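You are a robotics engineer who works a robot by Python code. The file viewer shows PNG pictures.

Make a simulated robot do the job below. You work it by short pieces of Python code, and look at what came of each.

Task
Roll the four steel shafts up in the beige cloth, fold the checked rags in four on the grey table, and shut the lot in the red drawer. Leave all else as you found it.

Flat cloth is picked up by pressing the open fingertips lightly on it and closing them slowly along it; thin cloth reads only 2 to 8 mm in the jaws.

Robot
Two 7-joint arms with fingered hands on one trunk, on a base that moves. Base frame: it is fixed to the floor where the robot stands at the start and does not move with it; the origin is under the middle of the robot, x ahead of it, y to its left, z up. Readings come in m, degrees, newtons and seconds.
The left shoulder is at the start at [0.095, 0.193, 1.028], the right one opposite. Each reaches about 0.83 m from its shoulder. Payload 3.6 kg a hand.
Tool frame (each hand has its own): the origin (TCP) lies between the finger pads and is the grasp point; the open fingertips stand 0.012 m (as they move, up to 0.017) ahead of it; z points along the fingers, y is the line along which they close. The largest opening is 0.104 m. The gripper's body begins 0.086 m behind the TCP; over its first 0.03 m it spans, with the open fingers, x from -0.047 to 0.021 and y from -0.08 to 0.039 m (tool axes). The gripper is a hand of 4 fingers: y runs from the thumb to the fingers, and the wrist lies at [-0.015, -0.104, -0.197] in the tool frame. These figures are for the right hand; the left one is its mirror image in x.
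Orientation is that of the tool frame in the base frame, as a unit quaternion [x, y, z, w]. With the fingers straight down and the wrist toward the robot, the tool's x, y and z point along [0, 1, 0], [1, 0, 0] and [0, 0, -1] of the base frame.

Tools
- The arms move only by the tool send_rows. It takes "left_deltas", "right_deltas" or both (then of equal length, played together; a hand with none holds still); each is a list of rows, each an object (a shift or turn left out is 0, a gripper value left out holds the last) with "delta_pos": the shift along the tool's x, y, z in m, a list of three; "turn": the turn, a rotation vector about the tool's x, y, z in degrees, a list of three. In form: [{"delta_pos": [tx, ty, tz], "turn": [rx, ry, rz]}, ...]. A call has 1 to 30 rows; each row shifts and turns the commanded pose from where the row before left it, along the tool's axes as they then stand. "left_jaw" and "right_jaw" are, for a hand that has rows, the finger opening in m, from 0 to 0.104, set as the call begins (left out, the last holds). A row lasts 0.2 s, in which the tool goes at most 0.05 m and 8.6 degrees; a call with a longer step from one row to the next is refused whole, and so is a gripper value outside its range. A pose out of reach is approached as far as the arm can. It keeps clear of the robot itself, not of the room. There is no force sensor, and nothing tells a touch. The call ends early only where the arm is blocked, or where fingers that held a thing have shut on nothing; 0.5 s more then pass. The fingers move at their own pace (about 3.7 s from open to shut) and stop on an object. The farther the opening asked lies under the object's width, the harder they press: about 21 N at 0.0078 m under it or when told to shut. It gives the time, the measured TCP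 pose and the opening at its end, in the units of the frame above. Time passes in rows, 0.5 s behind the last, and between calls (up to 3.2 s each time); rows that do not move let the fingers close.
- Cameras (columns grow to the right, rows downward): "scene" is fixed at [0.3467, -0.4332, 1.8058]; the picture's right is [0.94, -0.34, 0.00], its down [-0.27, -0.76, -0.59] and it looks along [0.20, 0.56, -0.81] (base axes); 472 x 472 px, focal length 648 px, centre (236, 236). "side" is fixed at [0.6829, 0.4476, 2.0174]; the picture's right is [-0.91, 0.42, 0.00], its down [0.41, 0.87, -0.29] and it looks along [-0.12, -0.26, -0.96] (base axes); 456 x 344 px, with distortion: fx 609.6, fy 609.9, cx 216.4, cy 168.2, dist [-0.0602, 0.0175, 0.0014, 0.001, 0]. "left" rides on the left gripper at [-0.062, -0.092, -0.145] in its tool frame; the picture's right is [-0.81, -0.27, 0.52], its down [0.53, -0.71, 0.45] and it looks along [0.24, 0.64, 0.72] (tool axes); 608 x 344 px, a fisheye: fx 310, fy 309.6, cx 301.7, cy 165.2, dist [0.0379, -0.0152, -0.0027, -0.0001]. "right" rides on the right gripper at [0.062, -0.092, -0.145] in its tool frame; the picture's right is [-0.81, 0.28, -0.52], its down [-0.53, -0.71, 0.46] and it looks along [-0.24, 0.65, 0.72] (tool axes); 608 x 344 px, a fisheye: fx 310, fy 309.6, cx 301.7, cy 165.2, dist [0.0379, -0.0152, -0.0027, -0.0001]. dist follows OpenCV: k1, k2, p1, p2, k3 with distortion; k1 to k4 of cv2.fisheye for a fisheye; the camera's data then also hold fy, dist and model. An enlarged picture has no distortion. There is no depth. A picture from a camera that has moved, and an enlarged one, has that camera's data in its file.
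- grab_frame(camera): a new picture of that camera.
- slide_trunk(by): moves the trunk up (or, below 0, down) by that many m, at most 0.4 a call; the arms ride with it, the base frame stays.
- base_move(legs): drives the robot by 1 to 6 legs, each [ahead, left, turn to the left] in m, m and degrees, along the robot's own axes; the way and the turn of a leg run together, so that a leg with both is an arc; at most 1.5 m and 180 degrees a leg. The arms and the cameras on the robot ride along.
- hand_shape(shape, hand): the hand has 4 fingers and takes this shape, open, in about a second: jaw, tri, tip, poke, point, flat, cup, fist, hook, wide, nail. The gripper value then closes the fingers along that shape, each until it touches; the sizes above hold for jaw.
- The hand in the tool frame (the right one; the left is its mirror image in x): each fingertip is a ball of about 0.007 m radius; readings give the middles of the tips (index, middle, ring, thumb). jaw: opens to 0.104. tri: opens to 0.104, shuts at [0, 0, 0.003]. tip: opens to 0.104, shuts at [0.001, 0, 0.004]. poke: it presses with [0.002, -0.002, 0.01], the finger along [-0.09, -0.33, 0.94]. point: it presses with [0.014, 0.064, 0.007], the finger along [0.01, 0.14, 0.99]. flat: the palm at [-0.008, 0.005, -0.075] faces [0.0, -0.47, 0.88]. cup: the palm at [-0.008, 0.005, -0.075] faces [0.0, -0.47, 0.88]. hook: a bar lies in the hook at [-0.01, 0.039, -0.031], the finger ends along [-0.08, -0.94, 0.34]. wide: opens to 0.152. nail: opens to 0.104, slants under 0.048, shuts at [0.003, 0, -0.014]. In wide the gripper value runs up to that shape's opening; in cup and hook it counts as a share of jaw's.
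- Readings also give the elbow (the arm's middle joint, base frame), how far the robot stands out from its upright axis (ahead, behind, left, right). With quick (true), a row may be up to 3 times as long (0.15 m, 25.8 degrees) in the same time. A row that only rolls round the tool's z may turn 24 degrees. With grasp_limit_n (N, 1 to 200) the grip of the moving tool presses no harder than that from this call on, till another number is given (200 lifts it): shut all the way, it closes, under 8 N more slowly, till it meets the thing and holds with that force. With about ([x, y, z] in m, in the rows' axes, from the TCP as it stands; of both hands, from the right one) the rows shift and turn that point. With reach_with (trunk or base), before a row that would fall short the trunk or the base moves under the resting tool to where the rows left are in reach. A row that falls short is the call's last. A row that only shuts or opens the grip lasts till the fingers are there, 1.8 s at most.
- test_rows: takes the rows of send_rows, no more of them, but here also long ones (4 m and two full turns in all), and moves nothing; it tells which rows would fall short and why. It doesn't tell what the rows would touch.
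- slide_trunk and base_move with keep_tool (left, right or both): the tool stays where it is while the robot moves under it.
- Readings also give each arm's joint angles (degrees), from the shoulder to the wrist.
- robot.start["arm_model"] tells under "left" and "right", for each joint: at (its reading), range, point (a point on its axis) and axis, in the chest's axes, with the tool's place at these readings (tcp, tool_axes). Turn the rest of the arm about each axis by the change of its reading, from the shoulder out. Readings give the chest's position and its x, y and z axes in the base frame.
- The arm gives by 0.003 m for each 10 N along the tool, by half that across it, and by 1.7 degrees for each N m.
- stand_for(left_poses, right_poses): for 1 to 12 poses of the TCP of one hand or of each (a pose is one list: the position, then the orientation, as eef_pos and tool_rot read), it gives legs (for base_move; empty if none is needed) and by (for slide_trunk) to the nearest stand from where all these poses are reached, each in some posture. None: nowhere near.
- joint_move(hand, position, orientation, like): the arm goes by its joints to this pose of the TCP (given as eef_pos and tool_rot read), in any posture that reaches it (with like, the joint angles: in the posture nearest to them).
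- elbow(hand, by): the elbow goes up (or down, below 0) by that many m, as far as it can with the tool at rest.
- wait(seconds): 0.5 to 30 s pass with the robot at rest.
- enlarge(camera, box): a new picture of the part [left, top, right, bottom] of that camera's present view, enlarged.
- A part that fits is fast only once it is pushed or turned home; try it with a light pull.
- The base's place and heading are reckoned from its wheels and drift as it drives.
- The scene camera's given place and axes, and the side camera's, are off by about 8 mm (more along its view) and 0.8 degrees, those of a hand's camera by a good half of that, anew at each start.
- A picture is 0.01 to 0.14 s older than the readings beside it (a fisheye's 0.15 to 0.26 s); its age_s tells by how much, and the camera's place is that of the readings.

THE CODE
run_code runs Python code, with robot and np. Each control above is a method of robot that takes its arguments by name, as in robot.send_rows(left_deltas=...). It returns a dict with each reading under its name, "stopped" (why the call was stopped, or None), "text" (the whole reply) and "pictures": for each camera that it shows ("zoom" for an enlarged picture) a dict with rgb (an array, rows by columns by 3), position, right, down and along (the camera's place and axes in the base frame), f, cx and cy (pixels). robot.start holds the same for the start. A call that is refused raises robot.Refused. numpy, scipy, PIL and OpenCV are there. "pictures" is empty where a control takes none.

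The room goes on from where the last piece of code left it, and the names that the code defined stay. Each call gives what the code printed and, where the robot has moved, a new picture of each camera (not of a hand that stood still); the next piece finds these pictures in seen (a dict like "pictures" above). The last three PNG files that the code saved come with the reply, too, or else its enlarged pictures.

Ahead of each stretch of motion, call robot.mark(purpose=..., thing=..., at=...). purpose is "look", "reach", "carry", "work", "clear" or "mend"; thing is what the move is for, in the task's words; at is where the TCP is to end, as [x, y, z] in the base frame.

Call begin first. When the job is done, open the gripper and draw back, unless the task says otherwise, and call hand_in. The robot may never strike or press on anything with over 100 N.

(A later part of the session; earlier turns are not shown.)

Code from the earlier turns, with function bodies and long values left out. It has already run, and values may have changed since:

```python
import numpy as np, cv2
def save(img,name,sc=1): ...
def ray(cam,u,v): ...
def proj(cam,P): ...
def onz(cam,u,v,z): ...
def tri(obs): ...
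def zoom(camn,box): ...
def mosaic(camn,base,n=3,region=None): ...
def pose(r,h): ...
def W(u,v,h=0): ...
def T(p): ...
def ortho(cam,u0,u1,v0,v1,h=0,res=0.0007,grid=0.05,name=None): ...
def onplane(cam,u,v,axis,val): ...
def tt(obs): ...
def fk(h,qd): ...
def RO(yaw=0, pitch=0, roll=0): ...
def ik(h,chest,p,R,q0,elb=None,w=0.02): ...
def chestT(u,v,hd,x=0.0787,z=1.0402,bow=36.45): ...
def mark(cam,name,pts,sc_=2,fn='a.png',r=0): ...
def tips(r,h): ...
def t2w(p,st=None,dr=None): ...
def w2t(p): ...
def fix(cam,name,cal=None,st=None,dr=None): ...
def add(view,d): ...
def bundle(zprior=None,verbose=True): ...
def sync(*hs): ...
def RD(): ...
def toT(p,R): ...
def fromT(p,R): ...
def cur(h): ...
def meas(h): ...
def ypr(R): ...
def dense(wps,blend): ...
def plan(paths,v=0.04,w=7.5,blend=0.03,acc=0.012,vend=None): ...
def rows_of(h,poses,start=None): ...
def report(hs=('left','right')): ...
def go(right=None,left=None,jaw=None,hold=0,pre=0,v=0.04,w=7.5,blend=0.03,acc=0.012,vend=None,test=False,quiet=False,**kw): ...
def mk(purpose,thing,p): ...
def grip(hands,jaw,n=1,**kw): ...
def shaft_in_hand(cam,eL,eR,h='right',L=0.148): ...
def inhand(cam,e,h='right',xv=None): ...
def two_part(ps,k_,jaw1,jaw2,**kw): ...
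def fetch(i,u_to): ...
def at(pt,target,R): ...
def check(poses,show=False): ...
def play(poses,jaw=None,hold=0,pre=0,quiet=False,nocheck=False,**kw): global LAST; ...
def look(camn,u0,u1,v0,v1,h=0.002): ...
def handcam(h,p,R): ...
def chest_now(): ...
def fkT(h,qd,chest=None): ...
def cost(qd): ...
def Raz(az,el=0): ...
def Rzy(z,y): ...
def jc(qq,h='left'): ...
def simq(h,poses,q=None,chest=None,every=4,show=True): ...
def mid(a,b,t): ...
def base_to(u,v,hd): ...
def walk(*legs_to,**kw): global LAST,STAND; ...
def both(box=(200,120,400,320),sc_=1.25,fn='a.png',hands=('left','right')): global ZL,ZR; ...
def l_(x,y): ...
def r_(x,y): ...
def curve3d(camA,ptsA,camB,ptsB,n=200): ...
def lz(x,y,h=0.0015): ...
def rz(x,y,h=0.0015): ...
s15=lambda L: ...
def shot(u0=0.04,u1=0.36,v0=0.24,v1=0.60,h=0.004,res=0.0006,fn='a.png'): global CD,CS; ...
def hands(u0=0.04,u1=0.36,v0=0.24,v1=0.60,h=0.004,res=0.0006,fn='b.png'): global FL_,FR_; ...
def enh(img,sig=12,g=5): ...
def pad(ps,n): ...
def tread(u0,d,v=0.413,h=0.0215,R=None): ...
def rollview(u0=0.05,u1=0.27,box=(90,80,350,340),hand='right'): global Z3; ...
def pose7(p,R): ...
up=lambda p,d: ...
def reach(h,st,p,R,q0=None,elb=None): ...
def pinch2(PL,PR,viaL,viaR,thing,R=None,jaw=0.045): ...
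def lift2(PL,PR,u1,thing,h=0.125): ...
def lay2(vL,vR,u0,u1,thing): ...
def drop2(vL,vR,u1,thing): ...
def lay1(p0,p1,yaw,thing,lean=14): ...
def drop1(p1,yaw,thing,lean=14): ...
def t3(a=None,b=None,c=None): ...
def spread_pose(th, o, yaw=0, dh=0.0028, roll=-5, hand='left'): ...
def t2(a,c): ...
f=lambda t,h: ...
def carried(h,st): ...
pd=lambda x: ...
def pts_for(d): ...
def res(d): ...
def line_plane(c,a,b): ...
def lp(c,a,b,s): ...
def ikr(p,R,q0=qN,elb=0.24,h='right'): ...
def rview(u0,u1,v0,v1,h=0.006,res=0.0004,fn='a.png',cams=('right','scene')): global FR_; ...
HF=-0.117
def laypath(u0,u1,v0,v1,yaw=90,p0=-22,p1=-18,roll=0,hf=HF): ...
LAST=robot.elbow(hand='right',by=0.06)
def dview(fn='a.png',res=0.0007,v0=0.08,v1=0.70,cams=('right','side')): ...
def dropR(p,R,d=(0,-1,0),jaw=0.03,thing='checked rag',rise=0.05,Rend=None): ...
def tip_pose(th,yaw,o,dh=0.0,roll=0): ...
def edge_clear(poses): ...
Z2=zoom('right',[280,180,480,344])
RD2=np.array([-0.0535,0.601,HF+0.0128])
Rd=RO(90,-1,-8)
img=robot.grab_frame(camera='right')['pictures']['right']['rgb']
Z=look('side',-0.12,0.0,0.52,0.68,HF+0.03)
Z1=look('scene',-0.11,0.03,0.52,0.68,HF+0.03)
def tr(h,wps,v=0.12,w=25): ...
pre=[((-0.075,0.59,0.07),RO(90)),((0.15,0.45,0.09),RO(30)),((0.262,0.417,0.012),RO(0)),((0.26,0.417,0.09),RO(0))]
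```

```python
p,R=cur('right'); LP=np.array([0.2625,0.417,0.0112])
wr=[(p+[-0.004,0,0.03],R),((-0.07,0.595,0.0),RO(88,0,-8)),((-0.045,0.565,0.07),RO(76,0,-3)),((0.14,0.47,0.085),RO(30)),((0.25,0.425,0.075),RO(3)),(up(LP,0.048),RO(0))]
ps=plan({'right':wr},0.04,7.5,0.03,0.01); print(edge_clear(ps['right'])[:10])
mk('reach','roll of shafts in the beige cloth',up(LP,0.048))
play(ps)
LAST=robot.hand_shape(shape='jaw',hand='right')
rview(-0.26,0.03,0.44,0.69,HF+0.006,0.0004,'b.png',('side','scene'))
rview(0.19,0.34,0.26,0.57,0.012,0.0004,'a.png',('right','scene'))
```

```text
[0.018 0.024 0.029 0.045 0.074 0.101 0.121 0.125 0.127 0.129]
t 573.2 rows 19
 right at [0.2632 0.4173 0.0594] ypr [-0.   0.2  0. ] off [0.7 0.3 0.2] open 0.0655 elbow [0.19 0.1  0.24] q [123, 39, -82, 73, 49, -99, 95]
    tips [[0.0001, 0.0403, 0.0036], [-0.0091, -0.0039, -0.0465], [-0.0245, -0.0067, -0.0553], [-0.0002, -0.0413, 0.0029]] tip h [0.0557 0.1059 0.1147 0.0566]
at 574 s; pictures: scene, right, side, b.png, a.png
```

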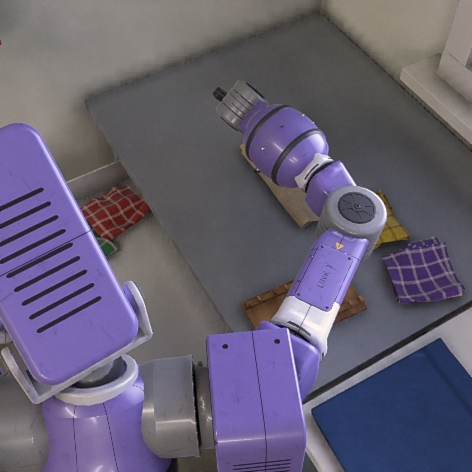

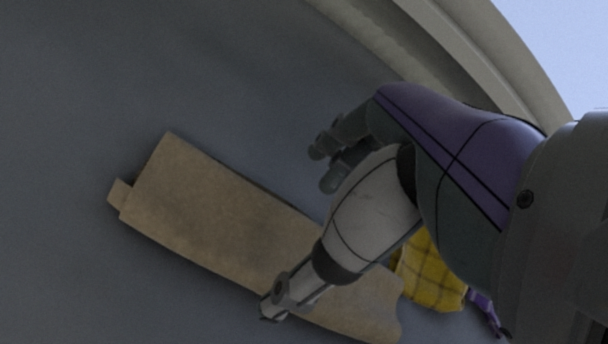

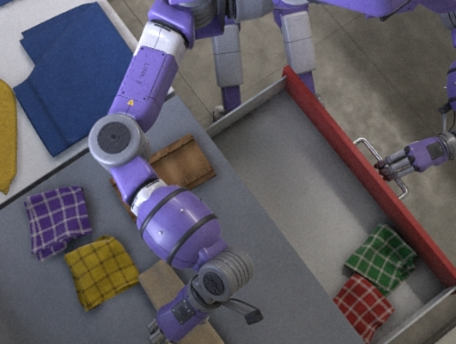

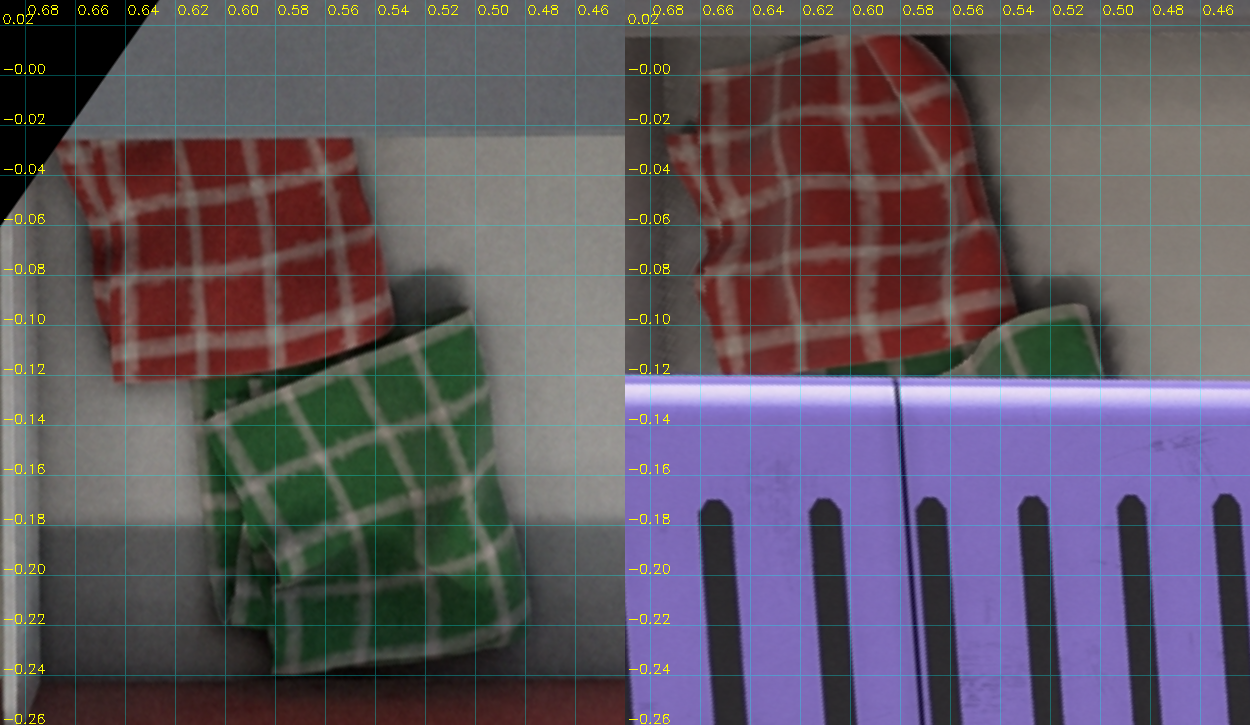

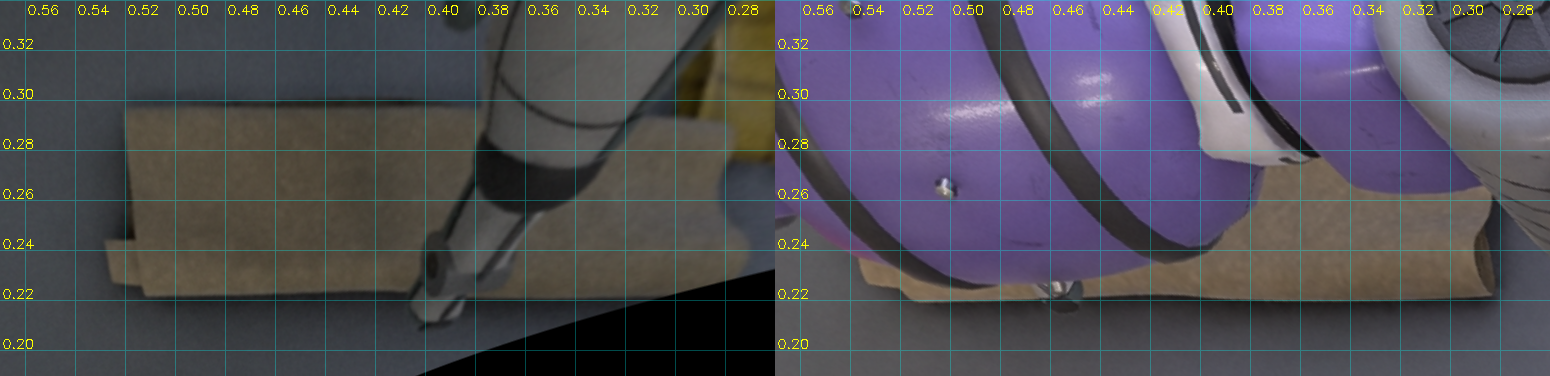

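```python
LP=np.array([0.2605,0.414,0.0112]); R0_=RO(0,0,2)
mk('reach','roll of shafts in the beige cloth',LP)
go(right=[(up(LP,0.028),R0_),(LP,R0_)],jaw=0.094,v=0.012,acc=0.005,vend=0.003,blend=0.01)
grip(['right'],0.0,n=2,grasp_limit_n=25)
both(box=(90,60,424,344),hands=('right',),fn='b.png')
Z=look('side',0.2,0.32,0.26,0.45,0.015); save(enh(Z['rgb'],30,2.0),'c.png',1.6)
Z1=look('scene',0.21,0.31,0.26,0.36,0.015); save(enh(Z1['rgb'],30,2.0),'a.png',1.4)
```

```text
t 576.1 rows 8
 right at [0.2608 0.4145 0.012 ] ypr [ 0.1 -0.1  1.8] off [0.3 0.5 0.8] open 0.0965 elbow [0.19 0.09 0.22] q [119, 41, -85, 76, 48, -94, 100]
    tips [[0.006, 0.0535, 0.0042], [-0.0103, 0.054, 0.0039], [-0.0271, 0.0546, -0.0001], [-0.001, -0.0551, 0.0031]] tip h [0.0081 0.0079 0.0114 0.0087]
t 579.0 rows 2
 right at [0.2602 0.4145 0.013 ] ypr [0.1 0.  1.8] off [-0.3  0.5  1.8] open 0.0601 elbow [0.19 0.09 0.22] q [119, 41, -85, 76, 48, -94, 100]
    tips [[0.0053, 0.0403, 0.0066], [-0.0132, 0.0387, 0.005], [-0.0272, 0.0359, 0.0003], [0.0027, -0.0295, 0.0027]] tip h [0.0066 0.0076 0.0118 0.0104]
at 580 s; pictures: scene, right, side, b.png, c.png, a.png
```

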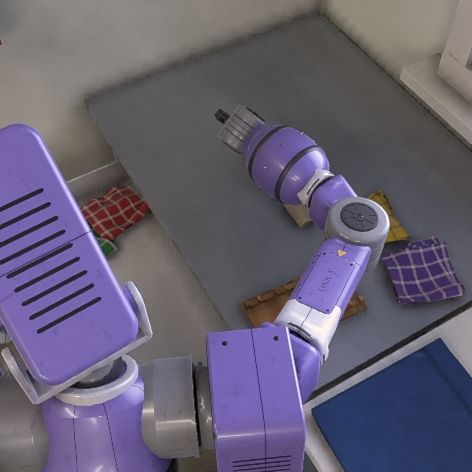

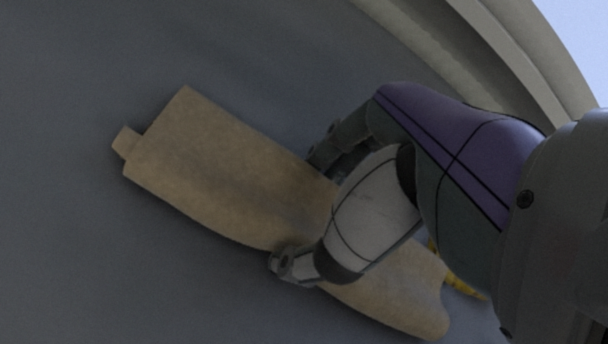

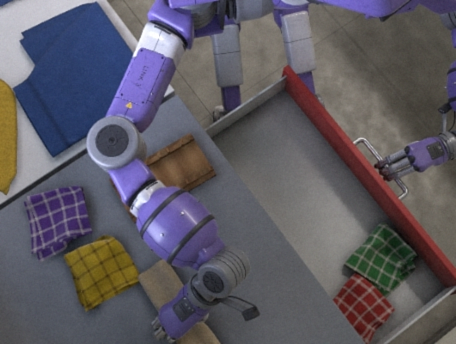

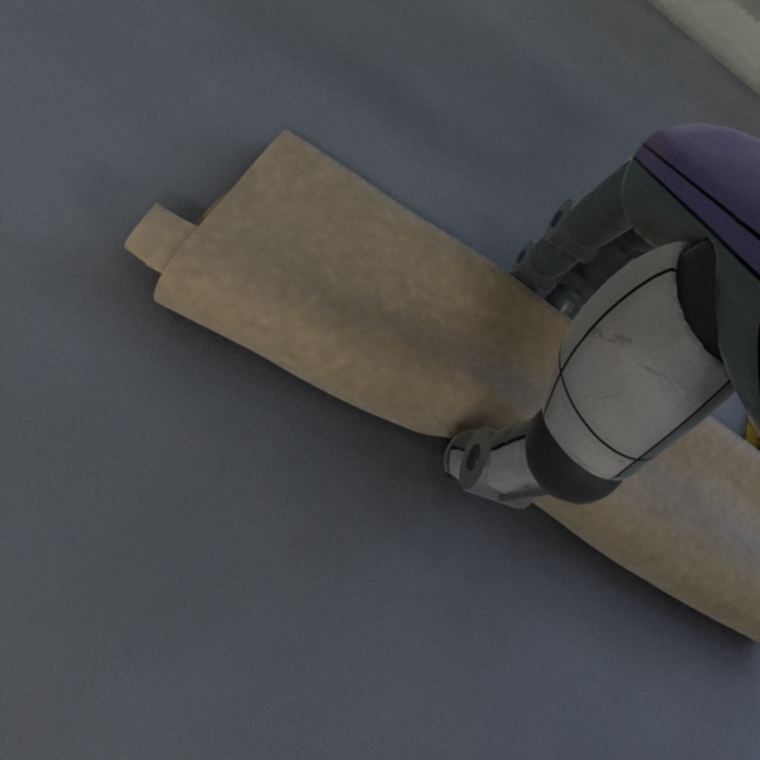

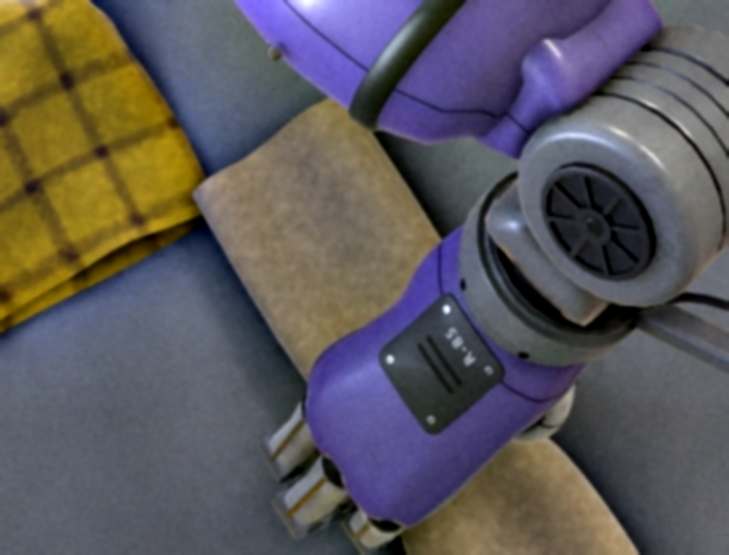

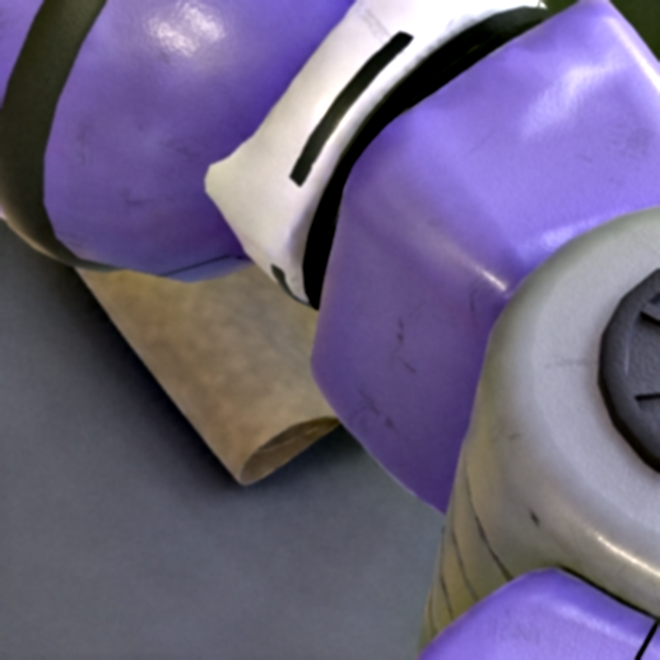

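```python
fp=np.array([0,0.039,0.005]); p,R=cur('right'); FP=p+R.apply(fp)
R1=RO(0,-3.2,2); s1=at(fp,FP+[0,0,0.0003],R1)
mk('reach','roll of shafts in the beige cloth',s1[0])
go(right=[s1],v=0.004,w=1.2,acc=0.004,hold=2)
mk('carry','roll of shafts in the beige cloth',up(s1[0],0.022))
go(right=[(up(s1[0],0.022),R1)],v=0.004,acc=0.002,hold=3)
both(box=(90,60,424,344),hands=('right',),fn='b.png')
Z=look('side',0.2,0.32,0.26,0.45,0.03); save(enh(Z['rgb'],30,2.0),'c.png',1.6)
Z2=zoom('left',[200,60,340,170]); save(enh(Z2['rgb'],30,2.0),'a.png',1.2)
```

```text
t 581.5 rows 6
 right at [0.2599 0.4146 0.0127] ypr [ 0.2 -3.   2.1] off [-0.3  0.6  3.4] open 0.0585 elbow [0.19 0.09 0.22] q [119, 41, -86, 78, 45, -95, 102]
    tips [[0.0052, 0.0398, 0.0057], [-0.0118, 0.0381, 0.0057], [-0.0268, 0.0364, 0.0007], [0.0023, -0.0313, 0.0031]] tip h [0.0093 0.0086 0.0129 0.008 ]
STOPPED stopped in row 11 (right hand): the held thing left the tool; the commanded pose is now the measured one []
 right at [0.2605 0.4145 0.0316] ypr [ 0.2 -3.3  2.1] off [0.3 0.5 0.3] open 0.0164 elbow [0.19 0.09 0.22] q [120, 41, -85, 79, 45, -97, 101]
    tips [[0.0066, 0.025, 0.0036], [-0.0112, 0.007, 0.0025], [-0.0271, 0.0171, 0.0016], [-0.0004, -0.009, 0.0023]] tip h [0.0297 0.0291 0.03   0.0288]
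Traceback (most recent call last):
  File "code244", line 6, in <module>
    go(right=[(up(s1[0],0.022),R1)],v=0.004,acc=0.002,hold=3)
    ~~^^^^^^^^^^^^^^^^^^^^^^^^^^^^^^^^^^^^^^^^^^^^^^^^^^^^^^^
  File "code15", line 79, in go
    return play(ps,jaw,hold,pre,quiet,**kw)
  File "code33", line 23, in play
    print('STOPPED',LAST['stopped'],[l for l in LAST['text'].split('\n') if 'reach' in l]); report(poses); sync(*poses); raise RuntimeError('stopped')
                                                                                                                         ^^^^^^^^^^^^^^^^^^^^^^^^^^^^^
RuntimeError: stopped
at 585 s; pictures: scene, right, side
```

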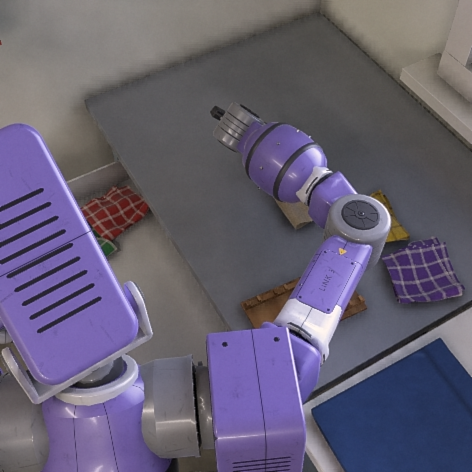

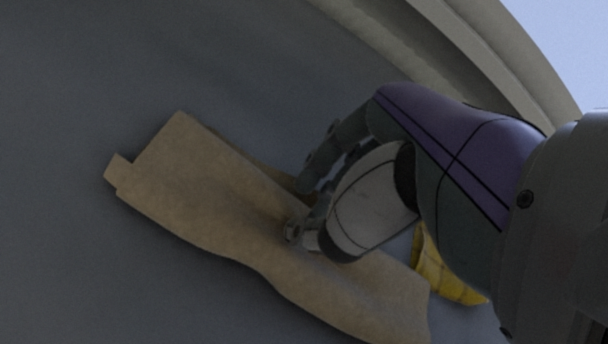

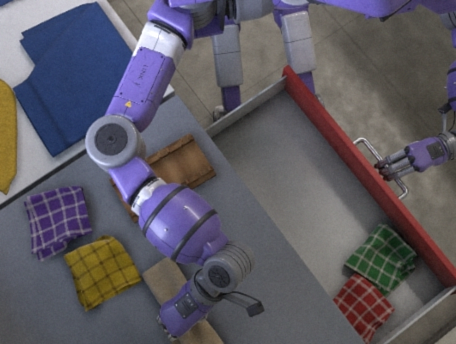

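```python
print(LAST['text'][:200])
both(box=(90,60,444,344),hands=('right',),fn='b.png',sc_=1.6)
Z=look('side',0.2,0.32,0.26,0.45,0.015); save(enh(Z['rgb'],30,2.0),'c.png',1.6)
rview(0.19,0.34,0.26,0.57,0.012,0.0004,'a.png',('right','side'))
```

```text
time: 584.7
left_eef_pos: [0.1924, 0.2424, 0.6975]
left_tool_rot: [0.626, 0.645, 0.239, 0.367]
left_opening: 0.0008
left_shape: jaw
left_fingertips: [[-0.0058, 0.0079, 0.004], [0.011, 0.0029, 0.0022],
at 585 s; pictures: b.png, c.png, a.png
```

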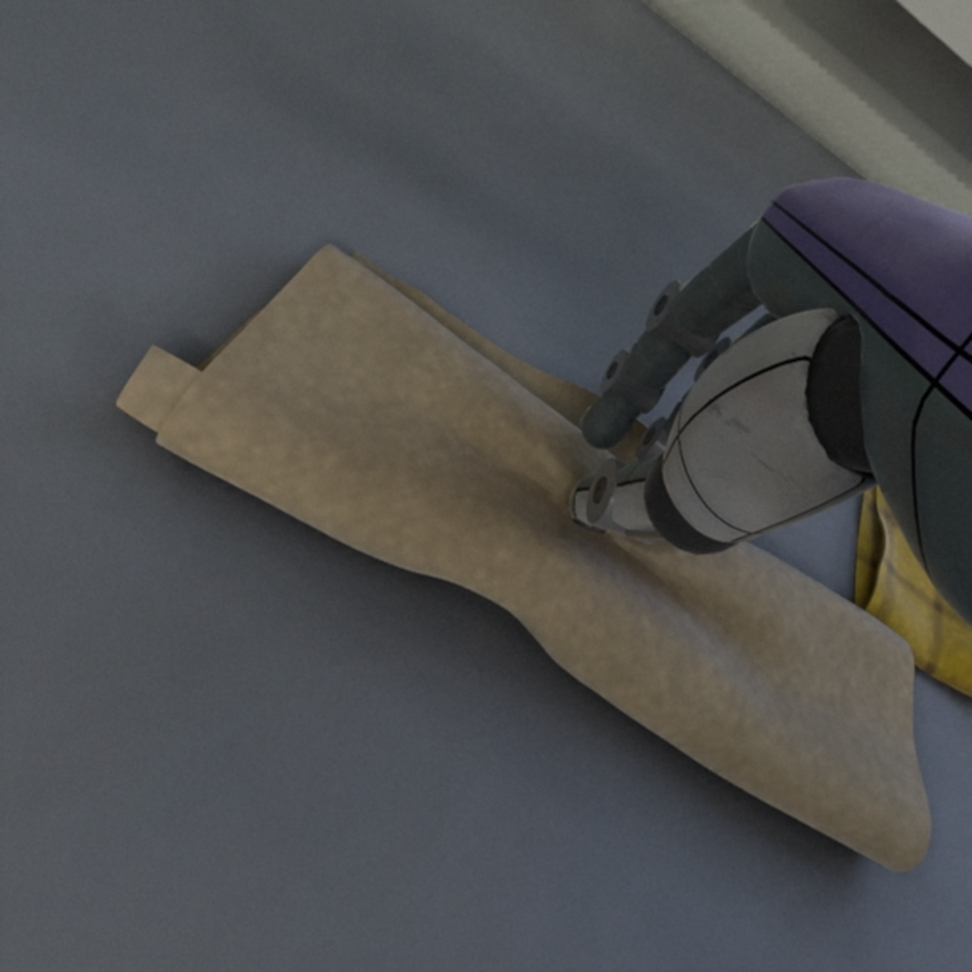

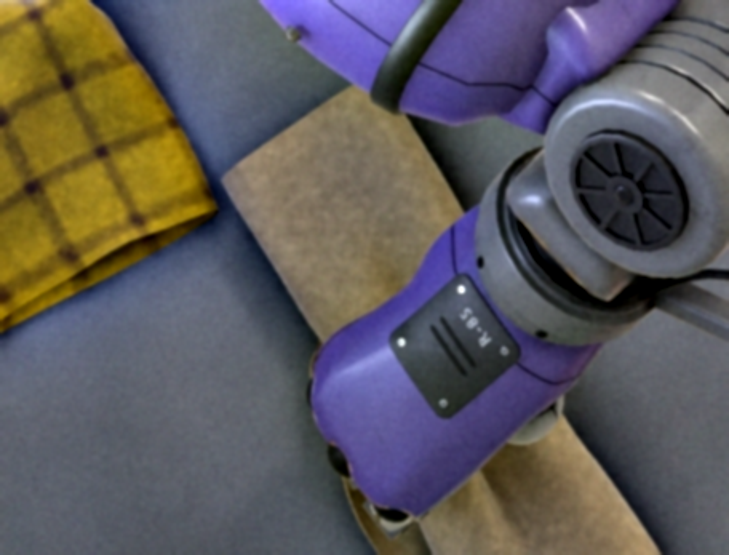

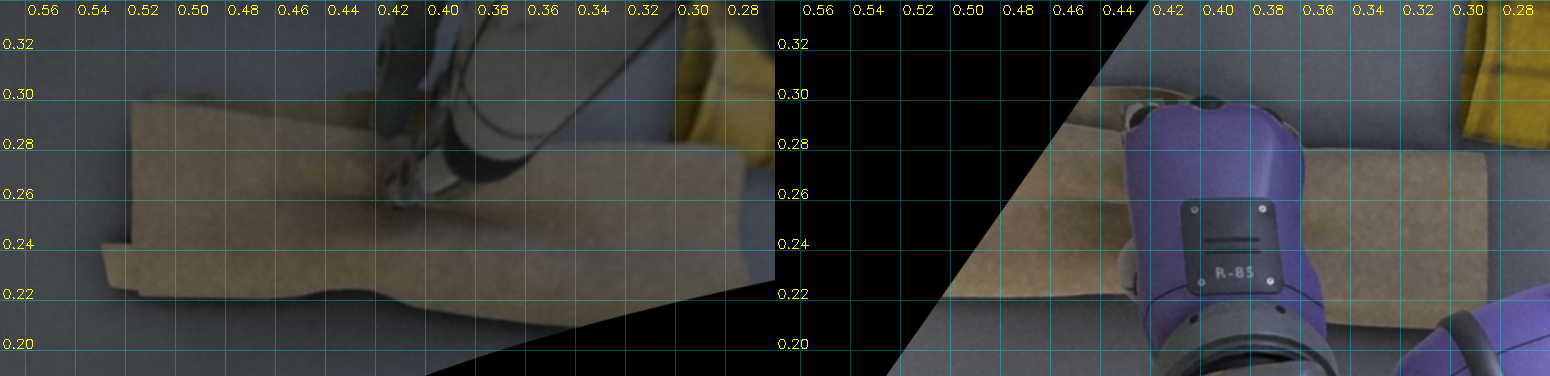

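```python
p,R=cur('right'); YP=np.array([0.344,0.230,0.0095]); Ry=RO(84,-0.8)
mk('clear','roll of shafts in the beige cloth',up(p,0.04))
wr=[(up(p,0.03),R),((0.30,0.33,0.075),RO(40)),(up(YP,0.05),Ry)]
ps=plan({'right':wr},0.03,7.5,0.02,0.008)
play({'right':ps['right'][:3]},jaw=0.045,pre=4,quiet=True)
mk('reach','yellow checked rag',up(YP,0.05))
play({'right':ps['right'][3:]})
LAST=robot.hand_shape(shape='tip',hand='right')
rview(0.19,0.44,0.14,0.56,0.008,0.0005,'a.png',('right','scene'))
rview(0.19,0.34,0.26,0.57,0.012,0.0004,'b.png',('side',))
```

```text
t 591.3 rows 13
 right at [0.3442 0.2298 0.0598] ypr [84.  -1.1  0.1] off [ 0.2 -0.2  0.3] open 0.0437 elbow [ 0.22 -0.15  0.24] q [115, 86, -77, 89, 101, -56, -19]
    tips [[0.0063, 0.0291, 0.0037], [-0.0108, 0.0302, 0.0046], [-0.0267, 0.0296, 0.0004], [0.0002, -0.0295, 0.0025]] tip h [0.0567 0.0558 0.06   0.0567]
at 592 s; pictures: scene, right, side, a.png, b.png
```

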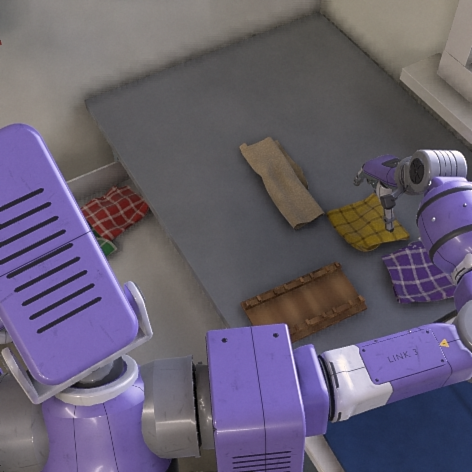

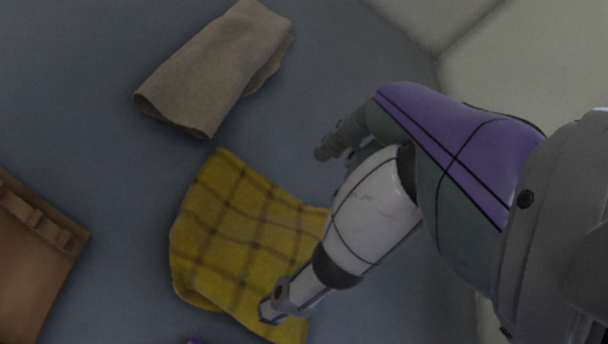

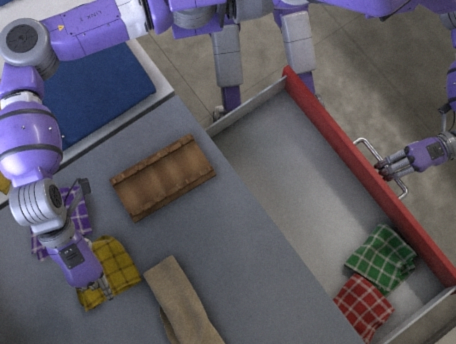

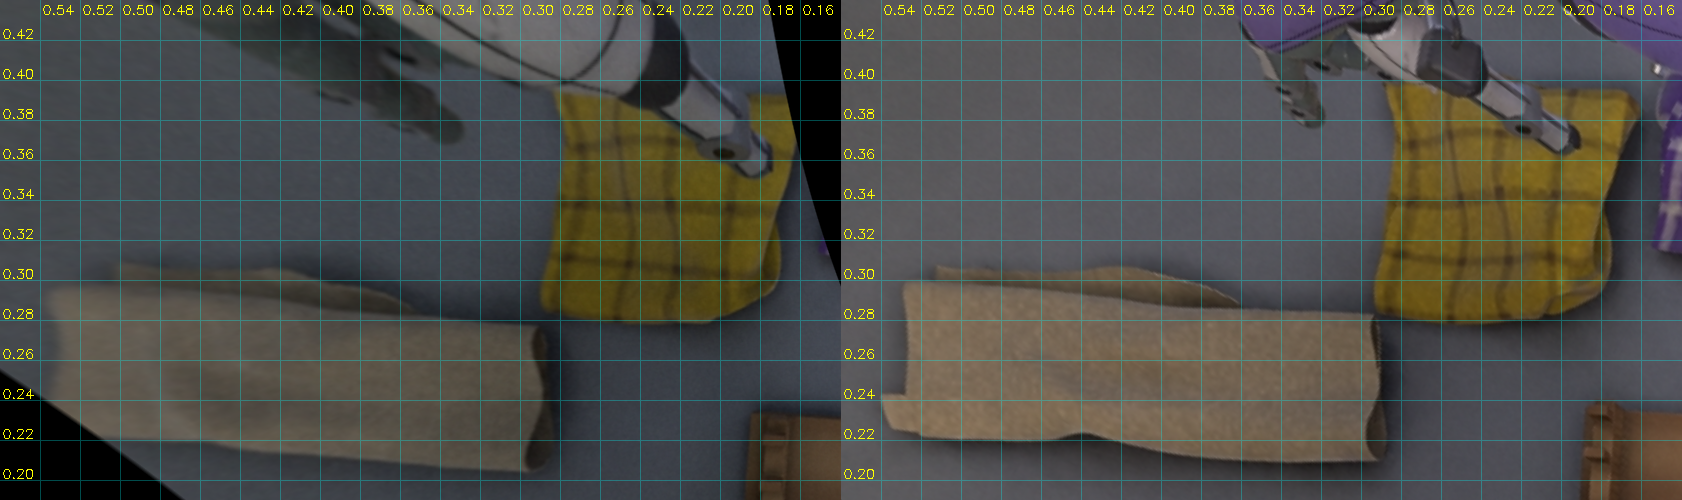

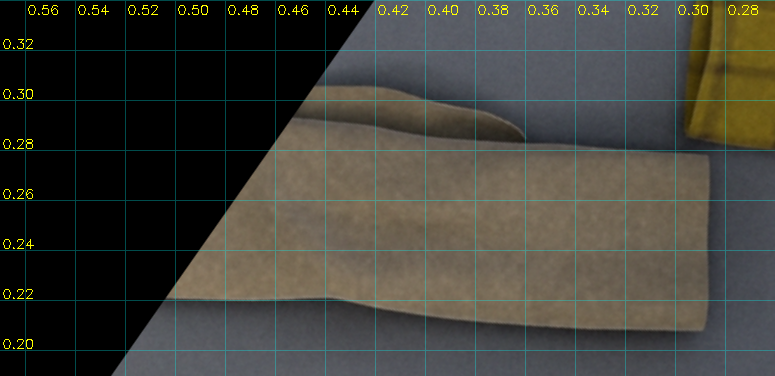

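```python
Z2=zoom('right',[125,60,235,150]); ZE=fix(Z2,'right'); im=np.clip(Z2['rgb'].astype(float)*2.2,0,255).astype(np.uint8); save(enh(im,30,2.0),'c.png',1.5)
YP=np.array([0.342,0.2275,0.0095])
mk('reach','yellow checked rag',YP)
go(right=[(up(YP,0.025),Ry),(YP,Ry)],jaw=0.048,v=0.0058,acc=0.004,vend=0.002,blend=0.01)
grip(['right'],0.0,n=2,grasp_limit_n=20)
both(box=(140,60,424,344),hands=('right',),fn='b.png')
```

```text
t 594.9 rows 11
 right at [0.342  0.2277 0.0167] ypr [83.7 -0.7 -0. ] off [-0.   0.2  7.2] open 0.0476 elbow [ 0.22 -0.15  0.24] q [110, 86, -79, 89, 101, -49, -20]
    tips [[0.0008, 0.031, 0.0034], [-0.0084, -0.0042, -0.0474], [-0.0244, -0.0069, -0.055], [-0.0014, -0.0333, 0.0031]] tip h [0.0137 0.064  0.0716 0.0132]
t 597.4 rows 2
 right at [0.3419 0.2277 0.0155] ypr [83.7 -1.   0.1] off [-0.1  0.2  6. ] open 0.001 elbow [ 0.22 -0.15  0.24] q [110, 86, -79, 90, 102, -48, -21]
    tips [[0.0037, -0.0067, 0.0007], [-0.0093, -0.0034, -0.0536], [-0.0245, -0.0069, -0.062], [-0.0011, -0.0201, 0.0019]] tip h [0.0147 0.069  0.0773 0.0132]
at 597 s; pictures: scene, right, side, c.png, b.png
```

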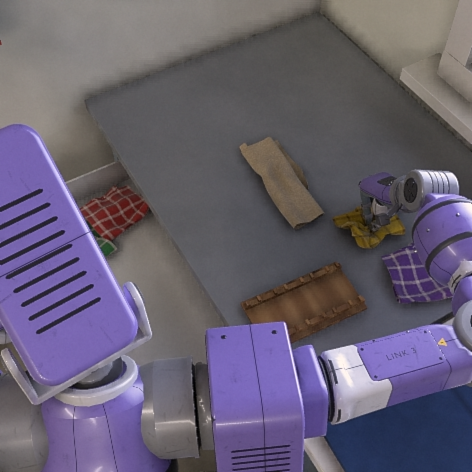

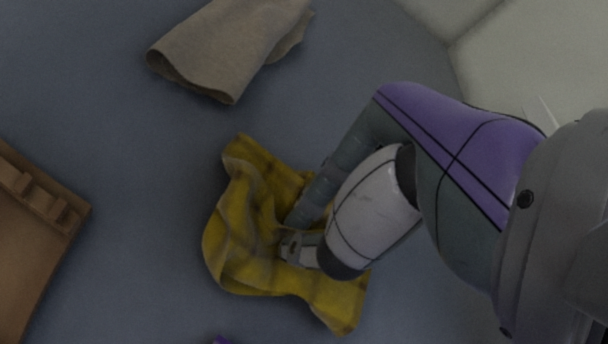

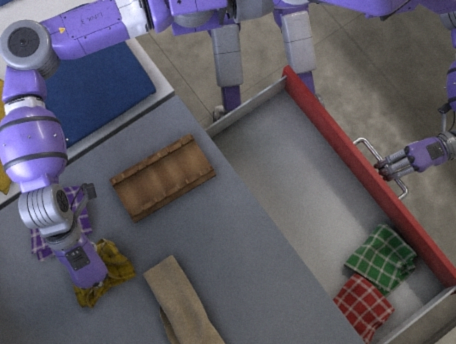

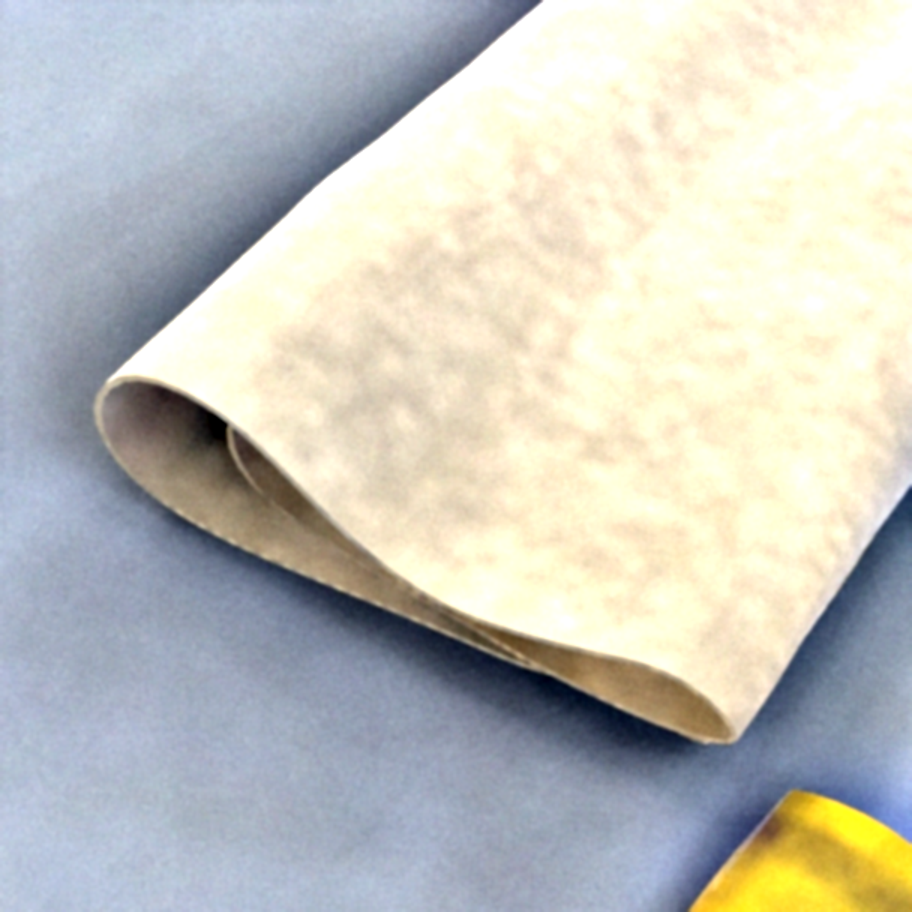

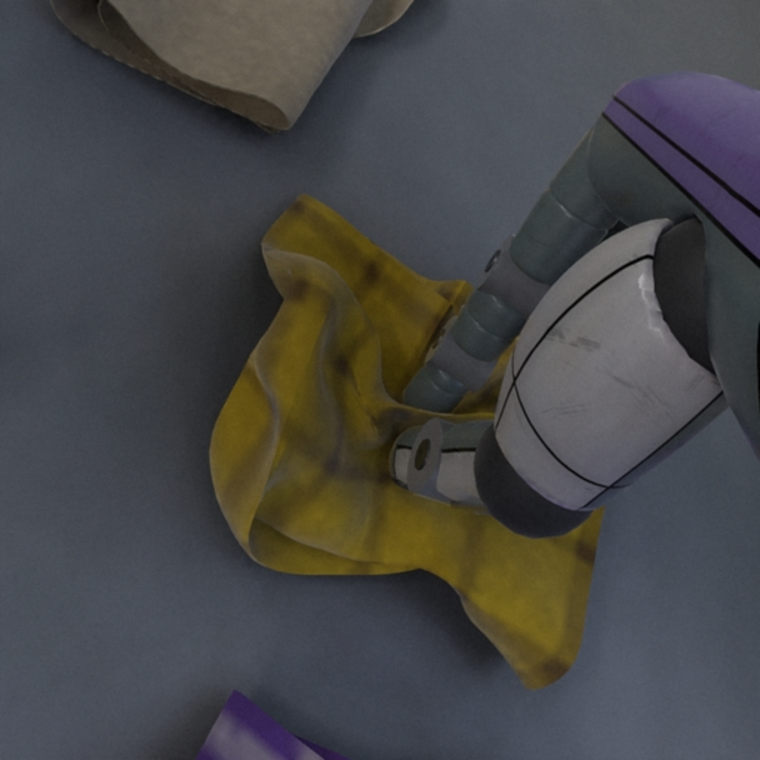

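```python
mk('carry','yellow checked rag',up(YP,0.045))
go(right=[(up(YP,0.045),Ry)],v=0.008,acc=0.004)
both(box=(140,60,424,344),hands=('right',),fn='b.png')
Z1=look('scene',0.28,0.41,0.16,0.30,0.02); save(enh(Z1['rgb'],30,2.0),'a.png',1.4)
Z2=zoom('left',[300,40,420,140]); save(enh(Z2['rgb'],30,2.0),'c.png',1.2)
```

```text
t 599.4 rows 8
 right at [0.3417 0.2272 0.0546] ypr [83.8 -0.8  0.1] off [-0.3 -0.3  0.1] open 0.0 elbow [ 0.22 -0.15  0.24] q [112, 87, -75, 90, 101, -55, -19]
    tips [[0.0036, -0.0058, 0.0015], [-0.0099, -0.0032, -0.0583], [-0.0249, -0.0042, -0.0661], [-0.0014, -0.0193, 0.0022]] tip h [0.053  0.1128 0.1206 0.0521]
at 600 s; pictures: scene, right, side, b.png, a.png, c.png
```

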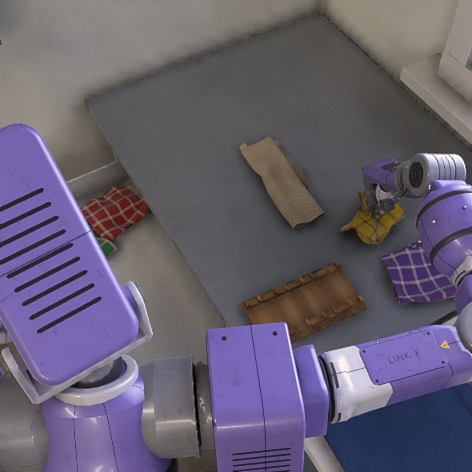

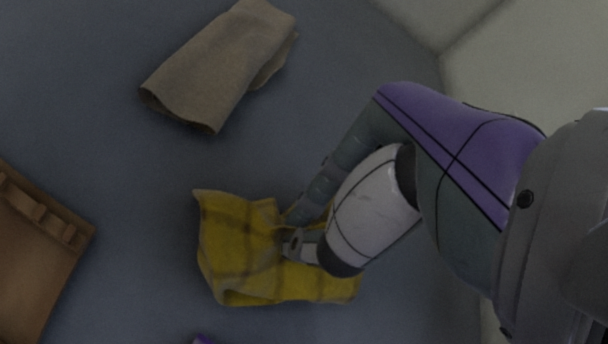

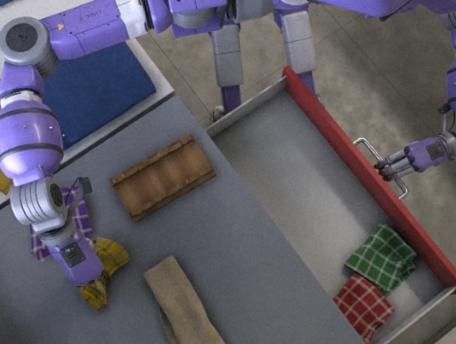

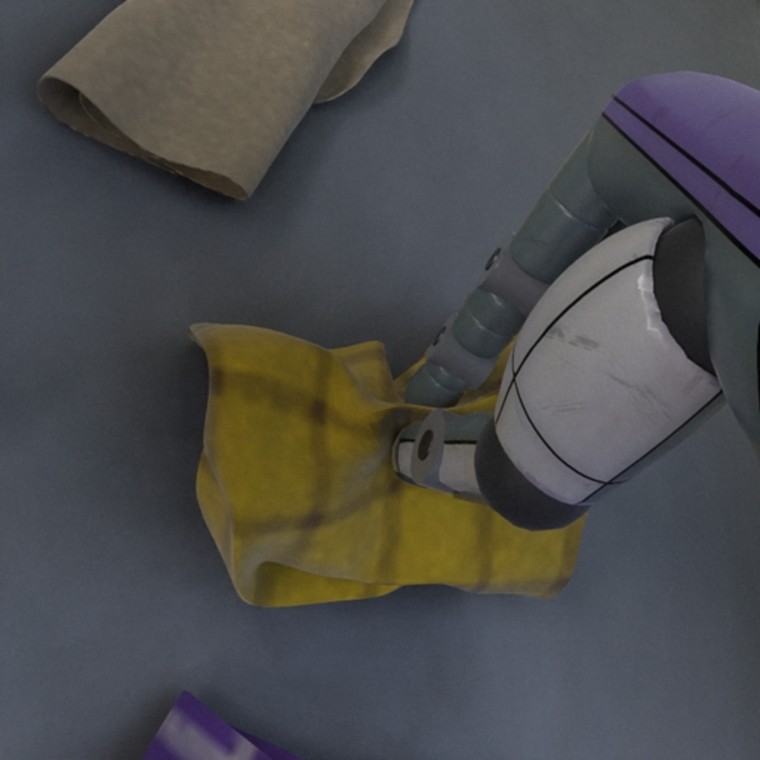

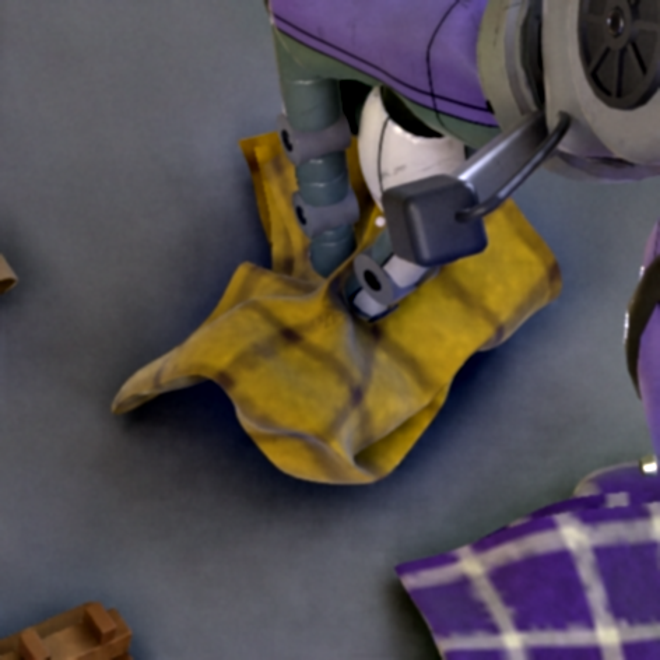

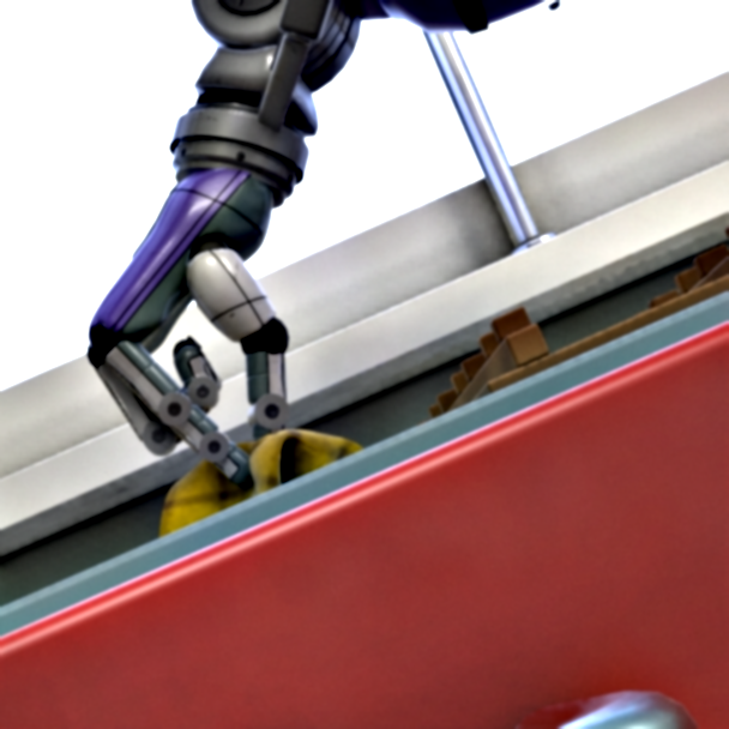

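```python
Z=look('side',0.27,0.42,0.16,0.30,0.02); save(enh(Z['rgb'],30,2.0),'a.png',1.8)
```

```text
at 600 s; pictures: a.png
```

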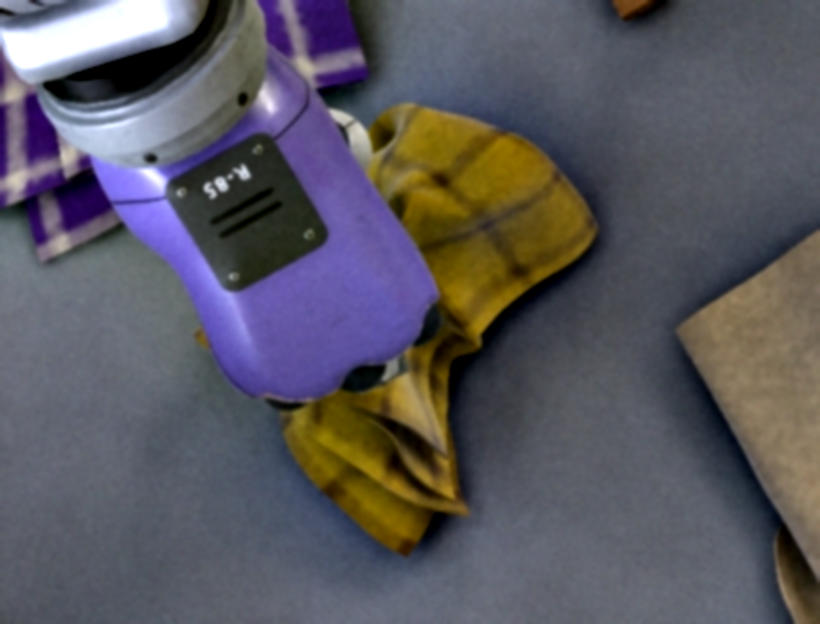

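```python
for n,a,b in [('corner A',(241,138),(408,552)),('corner B',(241,138),(465,513)),('near-left',(113,410),(597,230)),('notch',(245,265),(480,345)),('closed',(372,480),(405,105))]:
    q,e=tt([(Z1,a[0]/1.4,a[1]/1.4),(Z,b[0]/1.8,b[1]/1.8)]); print(n,np.round(q,3),np.round(e,4))
```

```text
corner A [0.381 0.301 0.008] [0.0094 0.0094]
corner B [0.366 0.298 0.018] [0.0003 0.0003]
near-left [0.282 0.242 0.004] [0.0001 0.0001]
notch [0.334 0.256 0.024] [0.001 0.001]
closed [0.314 0.174 0.029] [0.0037 0.0037]
at 600 s; pictures: none, as the robot has not moved
```

```python
mk('carry','yellow checked rag',(0.325,0.235,0.115))
go(right=[((0.338,0.229,0.085),Ry),((0.325,0.235,0.115),RO(86))],v=0.012,acc=0.004)
both(box=(140,60,424,344),hands=('right',),fn='b.png')
Z1=look('scene',0.26,0.40,0.16,0.31,0.07); save(enh(Z1['rgb'],30,2.0),'a.png',1.4)
Z2=zoom('left',[290,20,410,120]); save(enh(Z2['rgb'],30,2.0),'c.png',1.2)
```

```text
t 601.8 rows 9
 right at [0.3253 0.2346 0.1148] ypr [85.8  0.1  0.2] off [ 0.3 -0.4 -0.2] open 0.0 elbow [ 0.22 -0.14  0.25] q [117, 85, -68, 91, 99, -67, -15]
    tips [[0.0036, -0.0058, 0.0015], [-0.0099, -0.0032, -0.0583], [-0.0249, -0.0042, -0.0661], [-0.0014, -0.0193, 0.0022]] tip h [0.1133 0.1731 0.1808 0.1126]
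at 602 s; pictures: scene, right, side, b.png, a.png, c.png
```

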